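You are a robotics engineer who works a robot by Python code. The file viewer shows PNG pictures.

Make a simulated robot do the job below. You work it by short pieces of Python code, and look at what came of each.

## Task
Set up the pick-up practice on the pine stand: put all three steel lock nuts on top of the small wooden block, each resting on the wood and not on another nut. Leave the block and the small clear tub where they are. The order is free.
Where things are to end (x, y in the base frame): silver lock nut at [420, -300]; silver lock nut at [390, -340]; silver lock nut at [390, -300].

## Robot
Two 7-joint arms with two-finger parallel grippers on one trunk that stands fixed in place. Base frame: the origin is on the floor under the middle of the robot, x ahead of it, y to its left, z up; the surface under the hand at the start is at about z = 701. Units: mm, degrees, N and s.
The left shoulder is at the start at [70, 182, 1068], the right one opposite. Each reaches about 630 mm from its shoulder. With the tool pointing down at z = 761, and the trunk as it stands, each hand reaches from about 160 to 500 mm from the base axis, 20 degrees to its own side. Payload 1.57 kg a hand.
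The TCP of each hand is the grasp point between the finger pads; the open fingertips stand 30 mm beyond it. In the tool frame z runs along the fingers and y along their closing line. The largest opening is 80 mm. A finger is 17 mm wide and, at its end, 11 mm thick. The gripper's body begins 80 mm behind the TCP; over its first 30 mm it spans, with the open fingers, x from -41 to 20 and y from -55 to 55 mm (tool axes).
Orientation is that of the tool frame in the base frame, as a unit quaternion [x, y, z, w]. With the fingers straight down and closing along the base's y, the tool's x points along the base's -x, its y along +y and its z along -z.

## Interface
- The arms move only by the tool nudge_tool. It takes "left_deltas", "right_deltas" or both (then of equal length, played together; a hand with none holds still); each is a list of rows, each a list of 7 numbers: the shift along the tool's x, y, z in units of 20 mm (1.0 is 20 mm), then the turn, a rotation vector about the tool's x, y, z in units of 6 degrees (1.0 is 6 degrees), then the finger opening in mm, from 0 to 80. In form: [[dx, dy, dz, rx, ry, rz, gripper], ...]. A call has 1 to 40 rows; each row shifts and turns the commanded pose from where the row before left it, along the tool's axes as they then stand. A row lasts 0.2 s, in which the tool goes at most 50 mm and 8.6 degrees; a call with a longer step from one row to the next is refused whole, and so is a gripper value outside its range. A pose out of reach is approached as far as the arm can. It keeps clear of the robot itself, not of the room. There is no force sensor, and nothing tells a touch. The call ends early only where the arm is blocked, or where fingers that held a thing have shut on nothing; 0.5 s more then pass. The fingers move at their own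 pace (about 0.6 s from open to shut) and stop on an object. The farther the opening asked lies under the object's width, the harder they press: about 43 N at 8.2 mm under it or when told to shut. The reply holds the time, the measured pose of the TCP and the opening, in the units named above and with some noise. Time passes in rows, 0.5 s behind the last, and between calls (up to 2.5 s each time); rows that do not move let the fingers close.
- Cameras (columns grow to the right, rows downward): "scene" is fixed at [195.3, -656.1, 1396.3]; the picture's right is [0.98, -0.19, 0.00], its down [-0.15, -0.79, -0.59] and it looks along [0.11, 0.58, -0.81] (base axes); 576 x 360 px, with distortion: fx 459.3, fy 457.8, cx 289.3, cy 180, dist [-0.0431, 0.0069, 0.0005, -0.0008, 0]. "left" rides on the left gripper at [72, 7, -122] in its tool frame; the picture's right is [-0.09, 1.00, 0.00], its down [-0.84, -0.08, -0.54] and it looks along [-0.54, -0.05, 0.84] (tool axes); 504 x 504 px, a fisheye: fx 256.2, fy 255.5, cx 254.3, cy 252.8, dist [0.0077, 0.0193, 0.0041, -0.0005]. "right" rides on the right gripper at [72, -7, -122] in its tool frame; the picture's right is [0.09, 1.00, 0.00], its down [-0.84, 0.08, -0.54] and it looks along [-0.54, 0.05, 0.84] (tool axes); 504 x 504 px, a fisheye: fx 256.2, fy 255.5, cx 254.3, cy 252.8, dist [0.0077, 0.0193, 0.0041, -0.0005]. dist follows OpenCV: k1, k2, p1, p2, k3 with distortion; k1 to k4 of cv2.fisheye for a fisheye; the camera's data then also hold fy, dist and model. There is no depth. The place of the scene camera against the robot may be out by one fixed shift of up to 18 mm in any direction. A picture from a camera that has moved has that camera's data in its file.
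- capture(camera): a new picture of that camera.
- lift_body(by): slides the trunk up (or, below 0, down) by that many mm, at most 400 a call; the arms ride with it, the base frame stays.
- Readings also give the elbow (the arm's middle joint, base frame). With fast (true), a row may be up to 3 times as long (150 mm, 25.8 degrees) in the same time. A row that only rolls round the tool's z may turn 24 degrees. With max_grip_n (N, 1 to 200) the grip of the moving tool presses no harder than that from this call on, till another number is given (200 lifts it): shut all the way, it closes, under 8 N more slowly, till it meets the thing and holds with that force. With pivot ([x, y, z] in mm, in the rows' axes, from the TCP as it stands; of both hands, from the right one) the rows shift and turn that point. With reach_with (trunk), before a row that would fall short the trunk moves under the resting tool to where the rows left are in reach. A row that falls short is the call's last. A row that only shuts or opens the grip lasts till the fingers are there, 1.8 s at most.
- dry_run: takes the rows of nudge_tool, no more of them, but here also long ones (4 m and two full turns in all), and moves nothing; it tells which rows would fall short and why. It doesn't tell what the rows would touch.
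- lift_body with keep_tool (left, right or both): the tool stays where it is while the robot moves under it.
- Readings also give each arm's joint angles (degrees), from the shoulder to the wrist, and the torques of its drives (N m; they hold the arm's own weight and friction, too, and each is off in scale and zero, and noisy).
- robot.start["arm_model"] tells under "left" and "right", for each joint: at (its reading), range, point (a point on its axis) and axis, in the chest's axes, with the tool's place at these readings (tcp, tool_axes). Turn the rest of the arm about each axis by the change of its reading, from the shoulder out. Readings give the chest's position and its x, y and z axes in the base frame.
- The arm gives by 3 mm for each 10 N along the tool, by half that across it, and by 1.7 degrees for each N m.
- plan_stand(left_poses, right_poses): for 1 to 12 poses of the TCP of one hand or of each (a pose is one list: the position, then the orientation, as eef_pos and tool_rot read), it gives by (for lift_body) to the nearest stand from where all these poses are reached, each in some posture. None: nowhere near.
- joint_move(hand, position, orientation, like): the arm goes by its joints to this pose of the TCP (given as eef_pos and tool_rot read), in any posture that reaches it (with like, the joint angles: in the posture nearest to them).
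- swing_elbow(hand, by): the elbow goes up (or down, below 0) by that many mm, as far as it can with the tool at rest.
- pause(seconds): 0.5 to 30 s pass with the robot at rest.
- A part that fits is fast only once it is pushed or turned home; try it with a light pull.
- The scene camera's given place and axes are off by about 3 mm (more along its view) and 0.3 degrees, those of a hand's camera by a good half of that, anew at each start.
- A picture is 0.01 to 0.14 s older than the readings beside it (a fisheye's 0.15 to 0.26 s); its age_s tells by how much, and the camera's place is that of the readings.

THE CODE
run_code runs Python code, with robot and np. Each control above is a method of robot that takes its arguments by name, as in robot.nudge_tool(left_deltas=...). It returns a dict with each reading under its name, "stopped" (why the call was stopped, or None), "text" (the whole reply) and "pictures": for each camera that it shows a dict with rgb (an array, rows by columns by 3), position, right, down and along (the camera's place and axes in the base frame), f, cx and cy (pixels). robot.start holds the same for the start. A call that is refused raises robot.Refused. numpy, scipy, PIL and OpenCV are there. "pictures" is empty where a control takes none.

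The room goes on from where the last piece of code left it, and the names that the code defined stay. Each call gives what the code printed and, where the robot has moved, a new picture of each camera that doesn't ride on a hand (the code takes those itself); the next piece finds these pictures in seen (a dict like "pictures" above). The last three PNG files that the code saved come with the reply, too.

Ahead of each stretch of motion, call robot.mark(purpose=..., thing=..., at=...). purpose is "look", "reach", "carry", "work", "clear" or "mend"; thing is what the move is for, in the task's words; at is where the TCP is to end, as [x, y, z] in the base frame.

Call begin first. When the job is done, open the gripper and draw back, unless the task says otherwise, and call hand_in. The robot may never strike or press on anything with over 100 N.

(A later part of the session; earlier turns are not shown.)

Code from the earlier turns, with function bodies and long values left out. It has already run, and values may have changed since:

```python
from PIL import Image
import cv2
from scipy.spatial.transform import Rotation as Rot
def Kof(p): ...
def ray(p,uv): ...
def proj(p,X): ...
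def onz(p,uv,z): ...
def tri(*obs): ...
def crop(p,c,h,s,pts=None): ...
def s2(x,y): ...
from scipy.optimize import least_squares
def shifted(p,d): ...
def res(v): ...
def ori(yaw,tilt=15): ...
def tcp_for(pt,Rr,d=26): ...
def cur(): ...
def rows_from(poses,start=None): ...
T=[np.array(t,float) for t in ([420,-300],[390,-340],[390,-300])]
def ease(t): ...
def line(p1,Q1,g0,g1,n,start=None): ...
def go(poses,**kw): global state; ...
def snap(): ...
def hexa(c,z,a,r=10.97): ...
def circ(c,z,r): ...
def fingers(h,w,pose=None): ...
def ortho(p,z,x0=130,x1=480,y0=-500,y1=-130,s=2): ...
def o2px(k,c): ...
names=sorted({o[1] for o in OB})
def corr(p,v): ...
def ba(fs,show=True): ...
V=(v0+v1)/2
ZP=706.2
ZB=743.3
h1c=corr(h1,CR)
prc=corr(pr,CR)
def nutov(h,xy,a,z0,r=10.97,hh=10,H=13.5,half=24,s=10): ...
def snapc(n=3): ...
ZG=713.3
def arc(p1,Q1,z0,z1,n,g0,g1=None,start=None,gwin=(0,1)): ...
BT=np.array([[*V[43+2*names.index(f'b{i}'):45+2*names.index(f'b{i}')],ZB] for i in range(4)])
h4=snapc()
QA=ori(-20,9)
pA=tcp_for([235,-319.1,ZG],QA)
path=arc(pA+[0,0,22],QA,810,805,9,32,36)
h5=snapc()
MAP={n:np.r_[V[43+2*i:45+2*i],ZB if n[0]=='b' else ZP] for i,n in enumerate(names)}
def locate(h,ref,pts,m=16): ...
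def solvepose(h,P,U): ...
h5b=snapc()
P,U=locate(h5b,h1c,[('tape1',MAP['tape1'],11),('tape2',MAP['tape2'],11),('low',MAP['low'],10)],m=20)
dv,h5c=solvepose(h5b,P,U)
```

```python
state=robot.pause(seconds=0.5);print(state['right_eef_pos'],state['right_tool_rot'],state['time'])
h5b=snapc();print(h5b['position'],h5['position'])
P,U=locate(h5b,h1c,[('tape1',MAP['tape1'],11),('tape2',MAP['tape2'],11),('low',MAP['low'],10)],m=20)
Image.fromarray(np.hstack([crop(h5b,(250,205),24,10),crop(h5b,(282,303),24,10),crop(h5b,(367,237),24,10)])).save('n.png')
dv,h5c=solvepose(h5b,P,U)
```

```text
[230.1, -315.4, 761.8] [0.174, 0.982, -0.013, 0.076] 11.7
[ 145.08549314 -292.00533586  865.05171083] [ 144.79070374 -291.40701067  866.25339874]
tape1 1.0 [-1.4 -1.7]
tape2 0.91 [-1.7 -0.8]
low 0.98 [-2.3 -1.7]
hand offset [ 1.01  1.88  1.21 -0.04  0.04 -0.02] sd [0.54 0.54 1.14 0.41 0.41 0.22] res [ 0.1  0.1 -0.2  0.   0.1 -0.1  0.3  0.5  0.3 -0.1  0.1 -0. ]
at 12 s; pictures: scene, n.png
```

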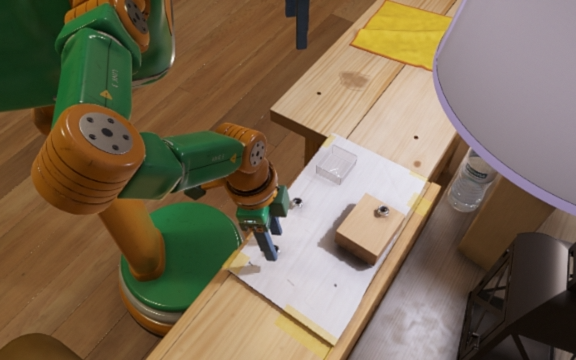

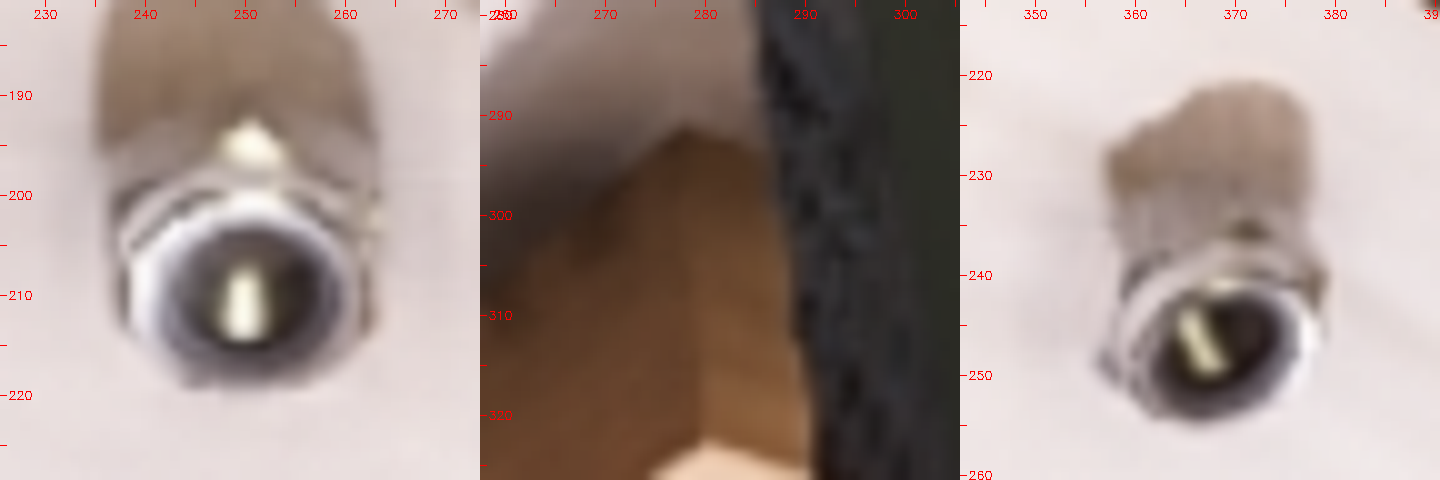

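```python
a=onz(h5b,(249.8,210.5),ZP+12);print(a)
print('B',tri((h5c,(368,247)),(h1c,(461,214)),(prc,(326,171.8))))
QA=ori(-18,9);pA=tcp_for([a[0],a[1],ZG-.8],QA)
robot.mark(purpose='reach',thing='silver lock nut',at=pA.tolist())
go(line(pA,QA,35,31,3)+[(pA,QA,31),(pA,QA,0)],max_grip_n=20)
gp=cur();h6=snapc()
Image.fromarray(crop(h6,(252,225),50,10)).save('n.png')
Image.fromarray(np.hstack([nutov(h5c,[291.4,-234.6],a_,ZP,r=10,hh=8,H=11.5) for a_ in (36,44,52)])).save('b.png')
```

```text
[ 234.10607635 -319.95774939  718.2       ]
B (array([ 291.35806381, -234.46103413,  716.85620436]), [0.2, 0.3, 0.2])
stopped None pos [ 231.4 -320.3  737.9] err [ 1.2 -1.6 -0.3] [ 0.  -0.1 -0.1] w 18.7 q [19.1, 97.4, -64.6, 130.4, 51.4, -48.3, 69.8] tq [0.9, 3.23, 1.55, 0.74, 0.29, 0.07, 0.01] elbow [76.5, -403.6, 1080.7]
at 14 s; pictures: scene, n.png, b.png
```

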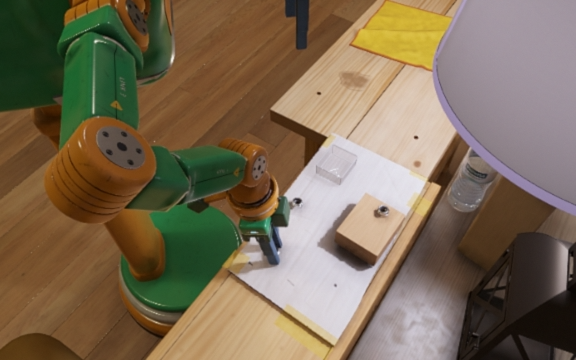

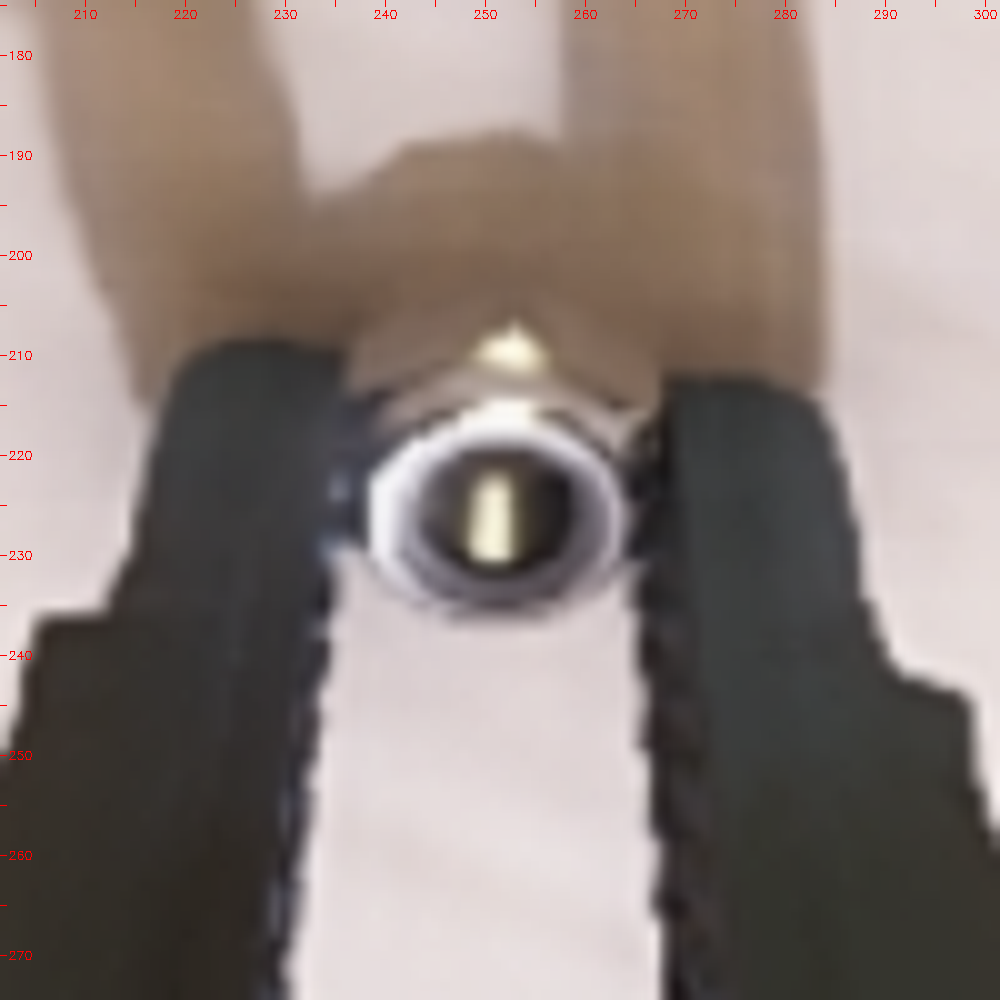

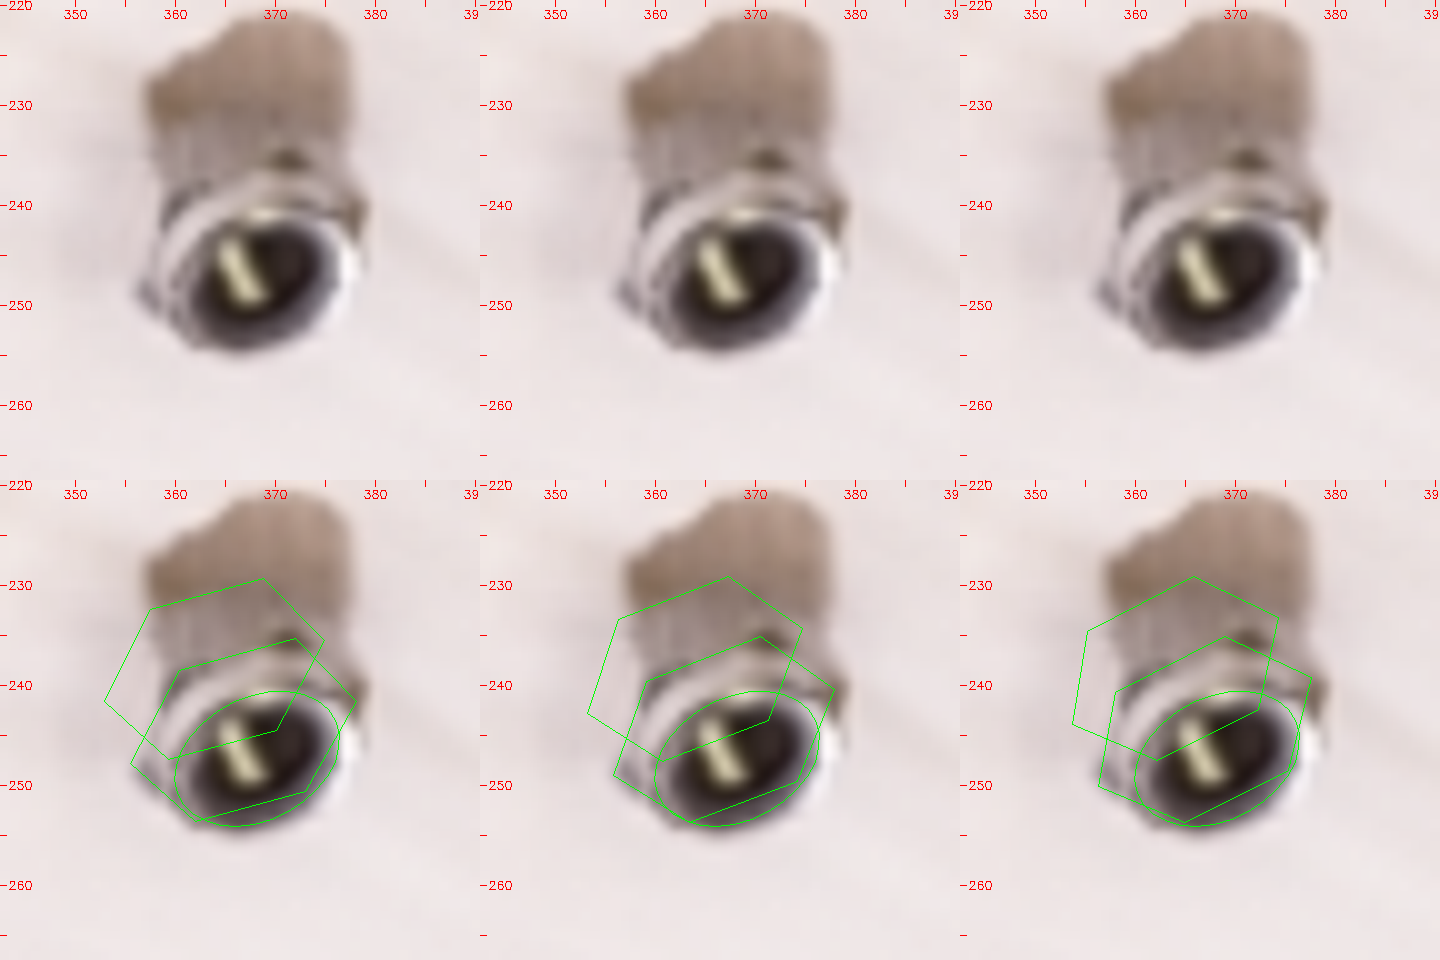

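```python
nt=onz(h6,(251,225.8),ZP+11.8);off=gp[1].inv().apply(np.r_[nt[:2],ZP-.5]-gp[0]);print(nt,off)
Q=ori(-10,9.1);pl2=np.r_[390,-341,ZB]-Q.apply(off);print(pl2)
up=pl2+[0,0,6]
path=arc(up,Q,806,803,9,0)+[(pl2+[0,0,2],Q,0),(pl2+[0,0,-.3],Q,0)]
path[8]=(pl2+[0,0,6],Q,0)
robot.mark(purpose='carry',thing='silver lock nut',at=pl2.tolist())
go(path)
h7=snapc()
Image.fromarray(crop(h7,(260,210),100,5,[proj(h7,BT)])).save('n.png')
```

```text
[ 233.60213401 -322.70362713  718.        ] [ 2.2630886  -1.62744617 32.24432766]
[ 387.46103469 -338.89975976  775.49642004]
stopped None pos [ 387.4 -337.6  777.7] err [-0.1  1.3  2.5] [ 0.   0.1 -0.2] w 18.7 q [39.8, 63.3, -42.9, 89.4, 65.4, -81.8, 27.7] tq [2.33, 1.56, 1.86, 0.31, 0.14, 0.09, 0.06] elbow [152.0, -370.4, 994.7]
at 16 s; pictures: scene, n.png
```

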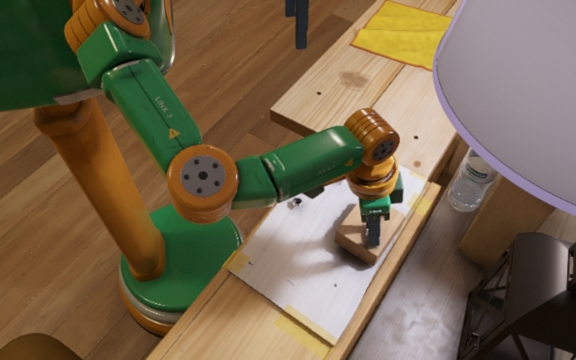

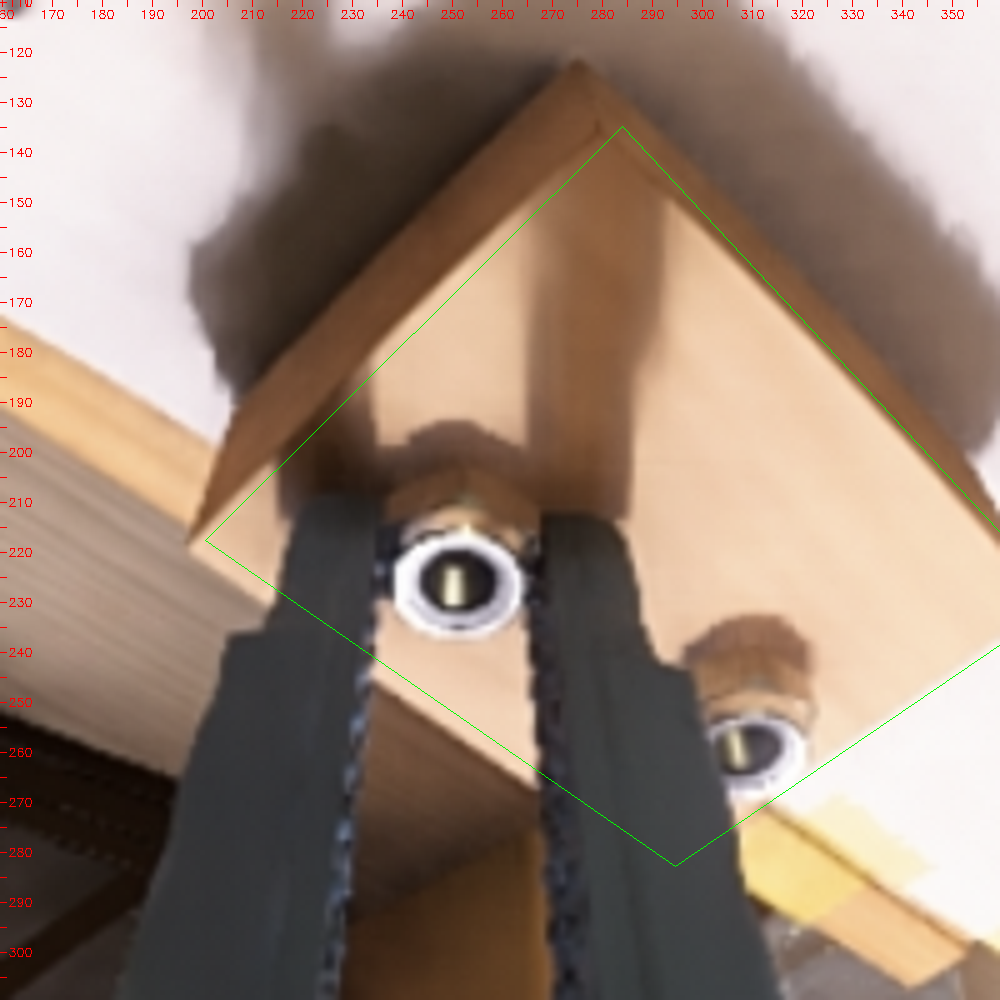

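```python
robot.mark(purpose='clear',thing='silver lock nut',at=pl2.tolist())
state=robot.nudge_tool(right_deltas=[[0,0,0,0,0,0,30]]);print(state['right_eef_pos'],state['right_gripper_width'],state['right_joint torques'])
h8=snapc();print(onz(h8,(251.2,226),ZB+12.3))
QB=ori(-18,10);pB=tcp_for([290.8,-234.8,ZG],QB)
path=arc(pB+[0,0,4],QB,808,803,8,30,35,gwin=(.3,.7))+[(pB,QB,35)]
for a in path: print(a[0].round())
d=robot.dry_run(right_deltas=rows_from(path))['text'];print(d)
if 'every row' in d:
    robot.mark(purpose='reach',thing='silver lock nut',at=pB.tolist())
    go(path)
h9=snapc()
Image.fromarray(np.hstack([crop(h8,(252,225),50,7),crop(h9,(252,225),50,7)])).save('n.png')
```

```text
[387.2, -337.3, 777.7] 30.5 [3.12, 2.04, 1.97, 0.41, 0.17, 0.11, 0.05]
[ 388.97460234 -340.22289108  755.6       ]
[ 387. -337.  786.]
[ 376. -326.  800.]
[ 354. -303.  803.]
[ 329. -277.  802.]
[ 304. -252.  794.]
[ 288. -235.  774.]
[ 287. -233.  751.]
[ 287. -233.  743.]
[ 287. -233.  739.]
every row is in reach
stopped None pos [ 285.  -234.9  738.4] err [-1.5 -1.5 -0.5] [-0.1 -0.3  0.5] w 33.3 q [23.6, 67.4, -53.1, 129.2, 46.5, -80.6, 74.6] tq [1.73, 1.47, 1.39, 0.52, 0.36, 0.27, -0.01] elbow [123.2, -376.4, 979.5]
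at 19 s; pictures: scene, n.png
```

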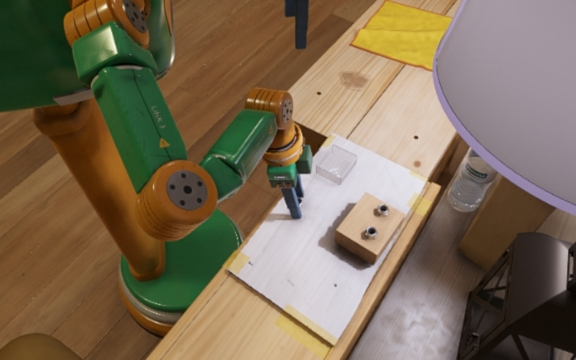

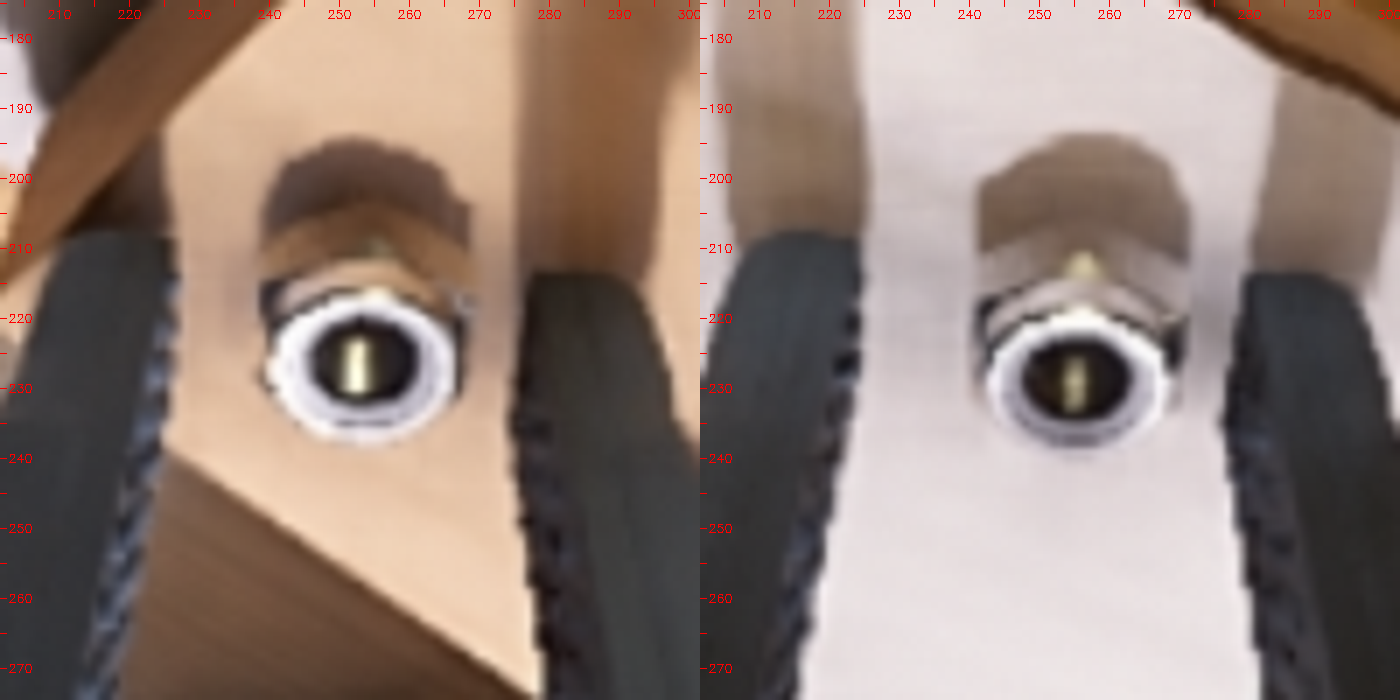

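```python
state=robot.nudge_tool(right_deltas=[[0,0,0,0,0,0,0]],max_grip_n=20);print(state['right_eef_pos'],state['right_gripper_width'],state['right_joint torques'])
gp=cur();h10=snapc();s3=corr(robot.capture(camera='scene')['pictures']['scene'],V[14:21])
Image.fromarray(np.hstack([crop(h10,(252,225),50,7),crop(s3,(372,226),35,10,[proj(s3,BT)]+[proj(s3,[*t,ZB+12]) for t in T])])).save('n.png')
print(onz(h8,(253.3,227),ZB+12.3),onz(h7,(309.5,260.3),ZB+12.3))
```

```text
[285.4, -234.6, 738.4] 18.4 [1.84, 1.97, 1.53, -0.13, -0.17, 0.1, 0.04]
[ 389.82426999 -339.02404869  755.6       ] [ 420.88601646 -303.36464949  755.6       ]
at 21 s; pictures: scene, n.png
```

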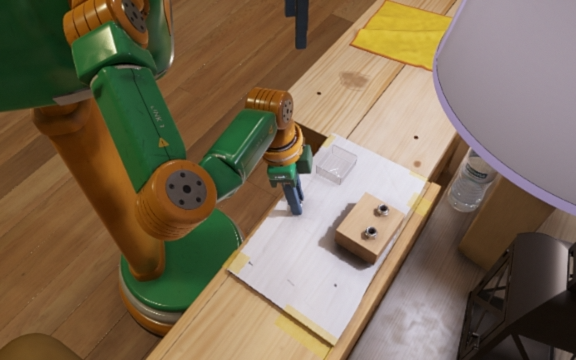

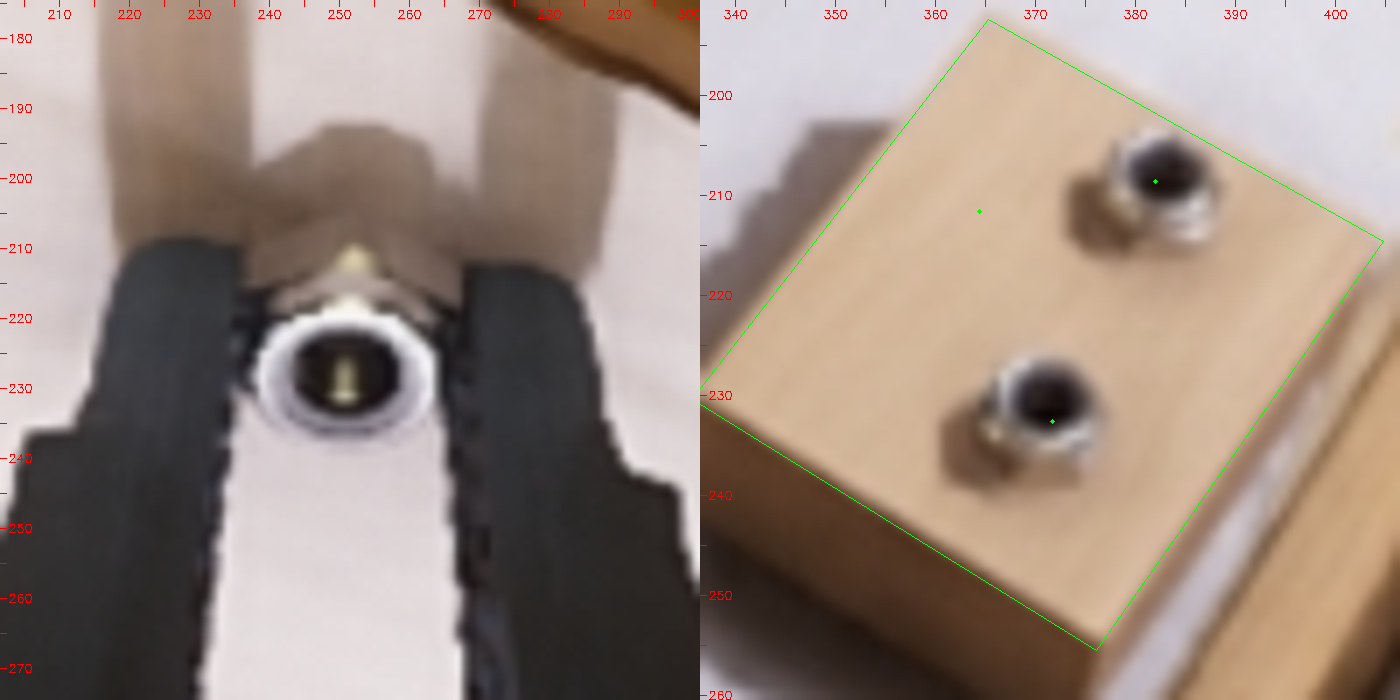

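```python
nt=onz(h10,(251,228.3),ZP+12);off=gp[1].inv().apply(np.r_[nt[:2],ZP]-gp[0]);print(nt,off)
tg=np.array([389,-298.5])
def clear(yaw,w):
    Rz=Rot.from_euler('z',yaw,degrees=True).as_matrix()[:2,:2]
    pts=np.array([[x,s*y] for x in np.linspace(-10,9,10) for y in np.linspace(9,w/2+12,8) for s in(-1,1)])@Rz.T+tg
    return [round(np.linalg.norm(pts-n,axis=1).min()-10.9,1) for n in ([420,-301.5],[390,-338])]
cl={y:clear(y,25) for y in range(-45,-14,5)};print(cl)
yaw=max(cl,key=lambda y:min(cl[y]))
Q=ori(yaw,10.2);pl3=np.r_[tg,ZB+1.2]-Q.apply(off);print(yaw,pl3)
path=arc(pl3+[0,0,14],Q,812,808,7,0)+[(pl3+[0,0,d],Q,0) for d in (8,3,0)]
for a in path: print(a[0].round())
d=robot.dry_run(right_deltas=rows_from(path))['text'];print(d)
if 'every row' in d:
    robot.mark(purpose='carry',thing='silver lock nut',at=pl3.tolist())
    go(path)
h11=snapc()
Image.fromarray(crop(h11,(240,220),90,6,[proj(h11,BT)])).save('n.png')
```

```text
[ 287.94449241 -236.68726425  718.2       ] [ 2.4949371  -1.29449459 32.24547544]
{-45: [np.float64(4.1), np.float64(8.9)], -40: [np.float64(5.8), np.float64(7.0)], -35: [np.float64(7.2), np.float64(5.3)], -30: [np.float64(8.5), np.float64(3.9)], -25: [np.float64(9.5), np.float64(3.0)], -20: [np.float64(10.3), np.float64(2.5)], -15: [np.float64(11.2), np.float64(2.7)]}
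-40 [ 387.338859   -295.41629452  776.67767059]
[ 285. -235.  748.]
[ 287. -235.  773.]
[ 304. -245.  800.]
[ 335. -264.  807.]
[ 365. -282.  806.]
[ 385. -294.  800.]
[ 387. -295.  791.]
[ 387. -295.  785.]
[ 387. -295.  780.]
[ 387. -295.  777.]
every row is in reach
stopped None pos [ 388.2 -296.7  775.4] err [ 0.9 -1.3 -1.3] [-0.2 -0.6 -0.2] w 18.3 q [41.5, 56.1, -45.2, 97.5, 55.5, -90.6, 69.9] tq [3.32, 1.18, 1.65, 0.33, 0.34, -0.15, 0.02] elbow [173.0, -354.8, 976.8]
at 23 s; pictures: scene, n.png
```

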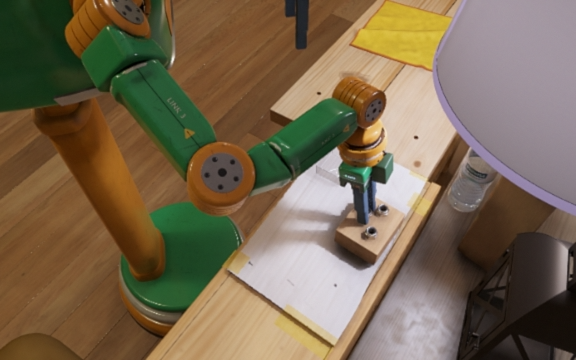

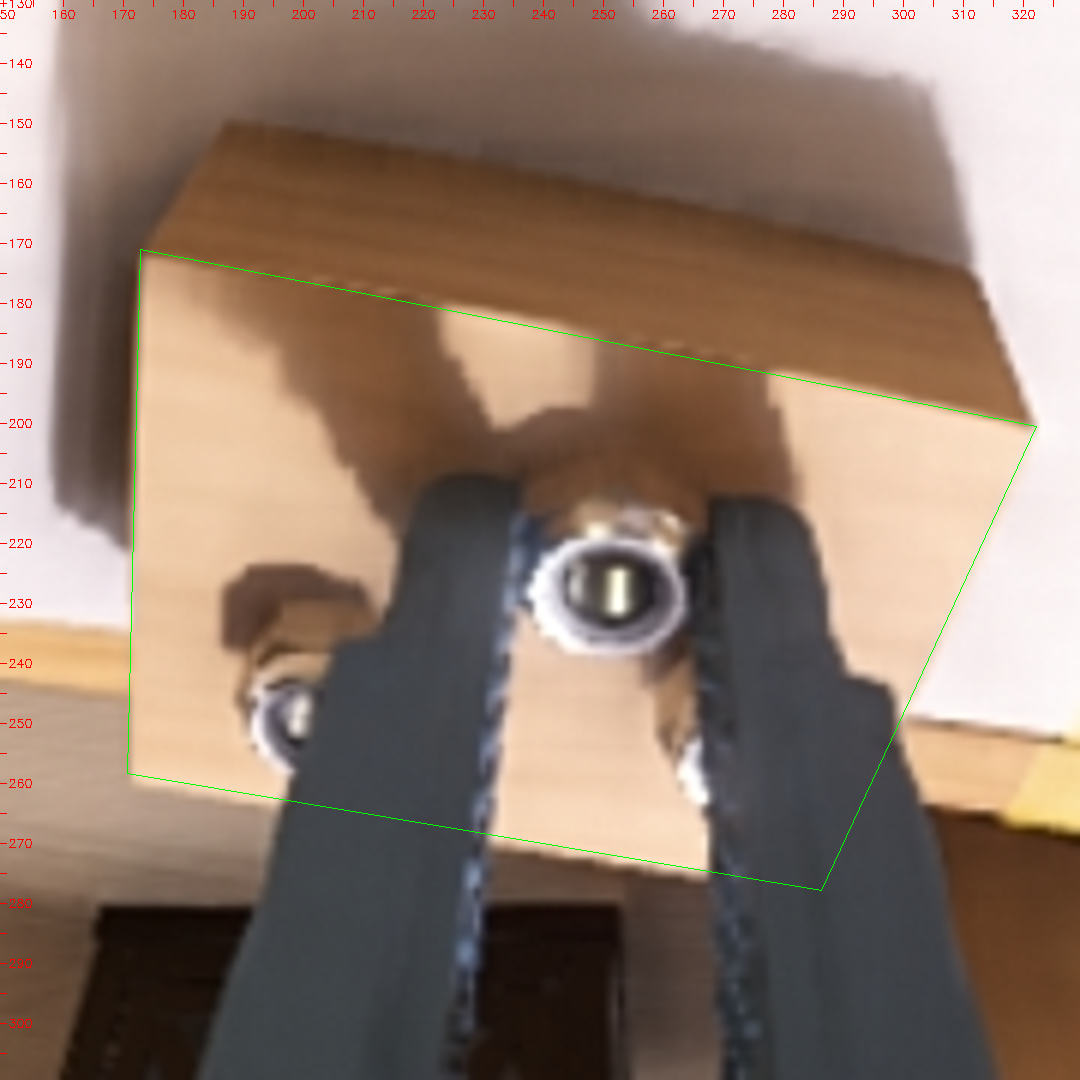

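```python
p0,Q0=cur()
path=[(p0,Q0,27)]+[(p0+np.array(d,float),Q0,g) for d,g in (((0,0,7),27),((0,0,22),27),((-10,3,42),27),((-32,10,60),45),((-55,17,72),65),((-68,20,77),80),((-72,21,78),80))]
d=robot.dry_run(right_deltas=rows_from(path))['text'];print(d)
if 'every row' in d:
    robot.mark(purpose='clear',thing='silver lock nut',at=path[-1][0].tolist())
    go(path)
h12=snapc();s4=corr(robot.capture(camera='scene')['pictures']['scene'],V[14:21])
Image.fromarray(np.hstack([crop(h12,proj(h12,[400,-313,ZB])[0],70,5,[proj(h12,BT)]+[proj(h12,[*t,ZB+12]) for t in T]),crop(s4,(372,226),35,10,[proj(s4,BT)]+[proj(s4,[*t,ZB+12]) for t in T])])).save('n.png')
```

```text
every row is in reach
stopped None pos [ 317.4 -274.4  852.3] err [ 1.2  1.3 -1.1] [0.3 0.3 0.2] w 80.0 q [42.0, 71.0, -37.9, 127.9, 71.4, -102.4, 86.9] tq [3.37, 3.06, 3.04, 0.27, -0.1, -0.02, 0.06] elbow [140.5, -385.1, 1017.3]
at 25 s; pictures: scene, n.png
```

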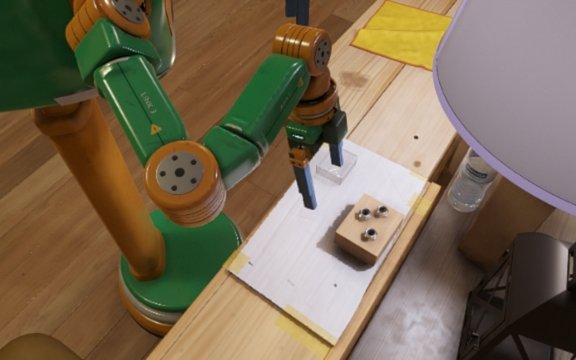

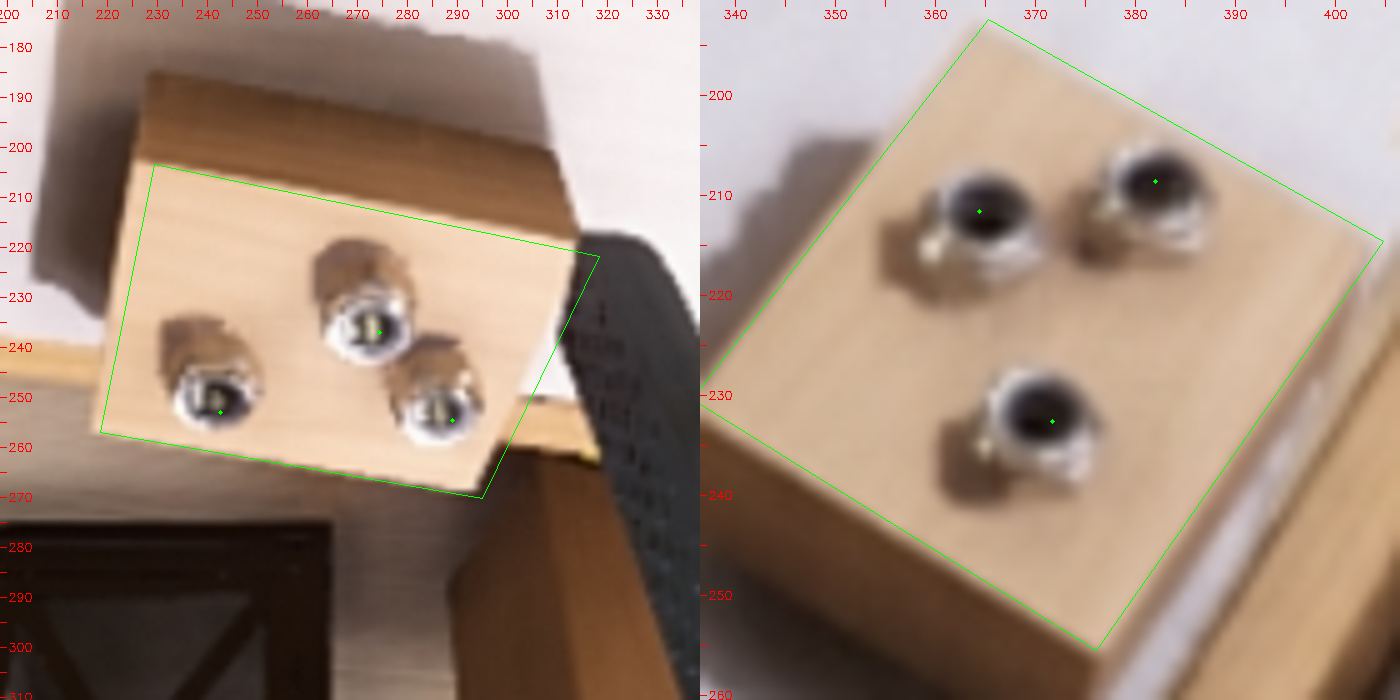

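Request:
hand_in()

```text
Handed in.
```

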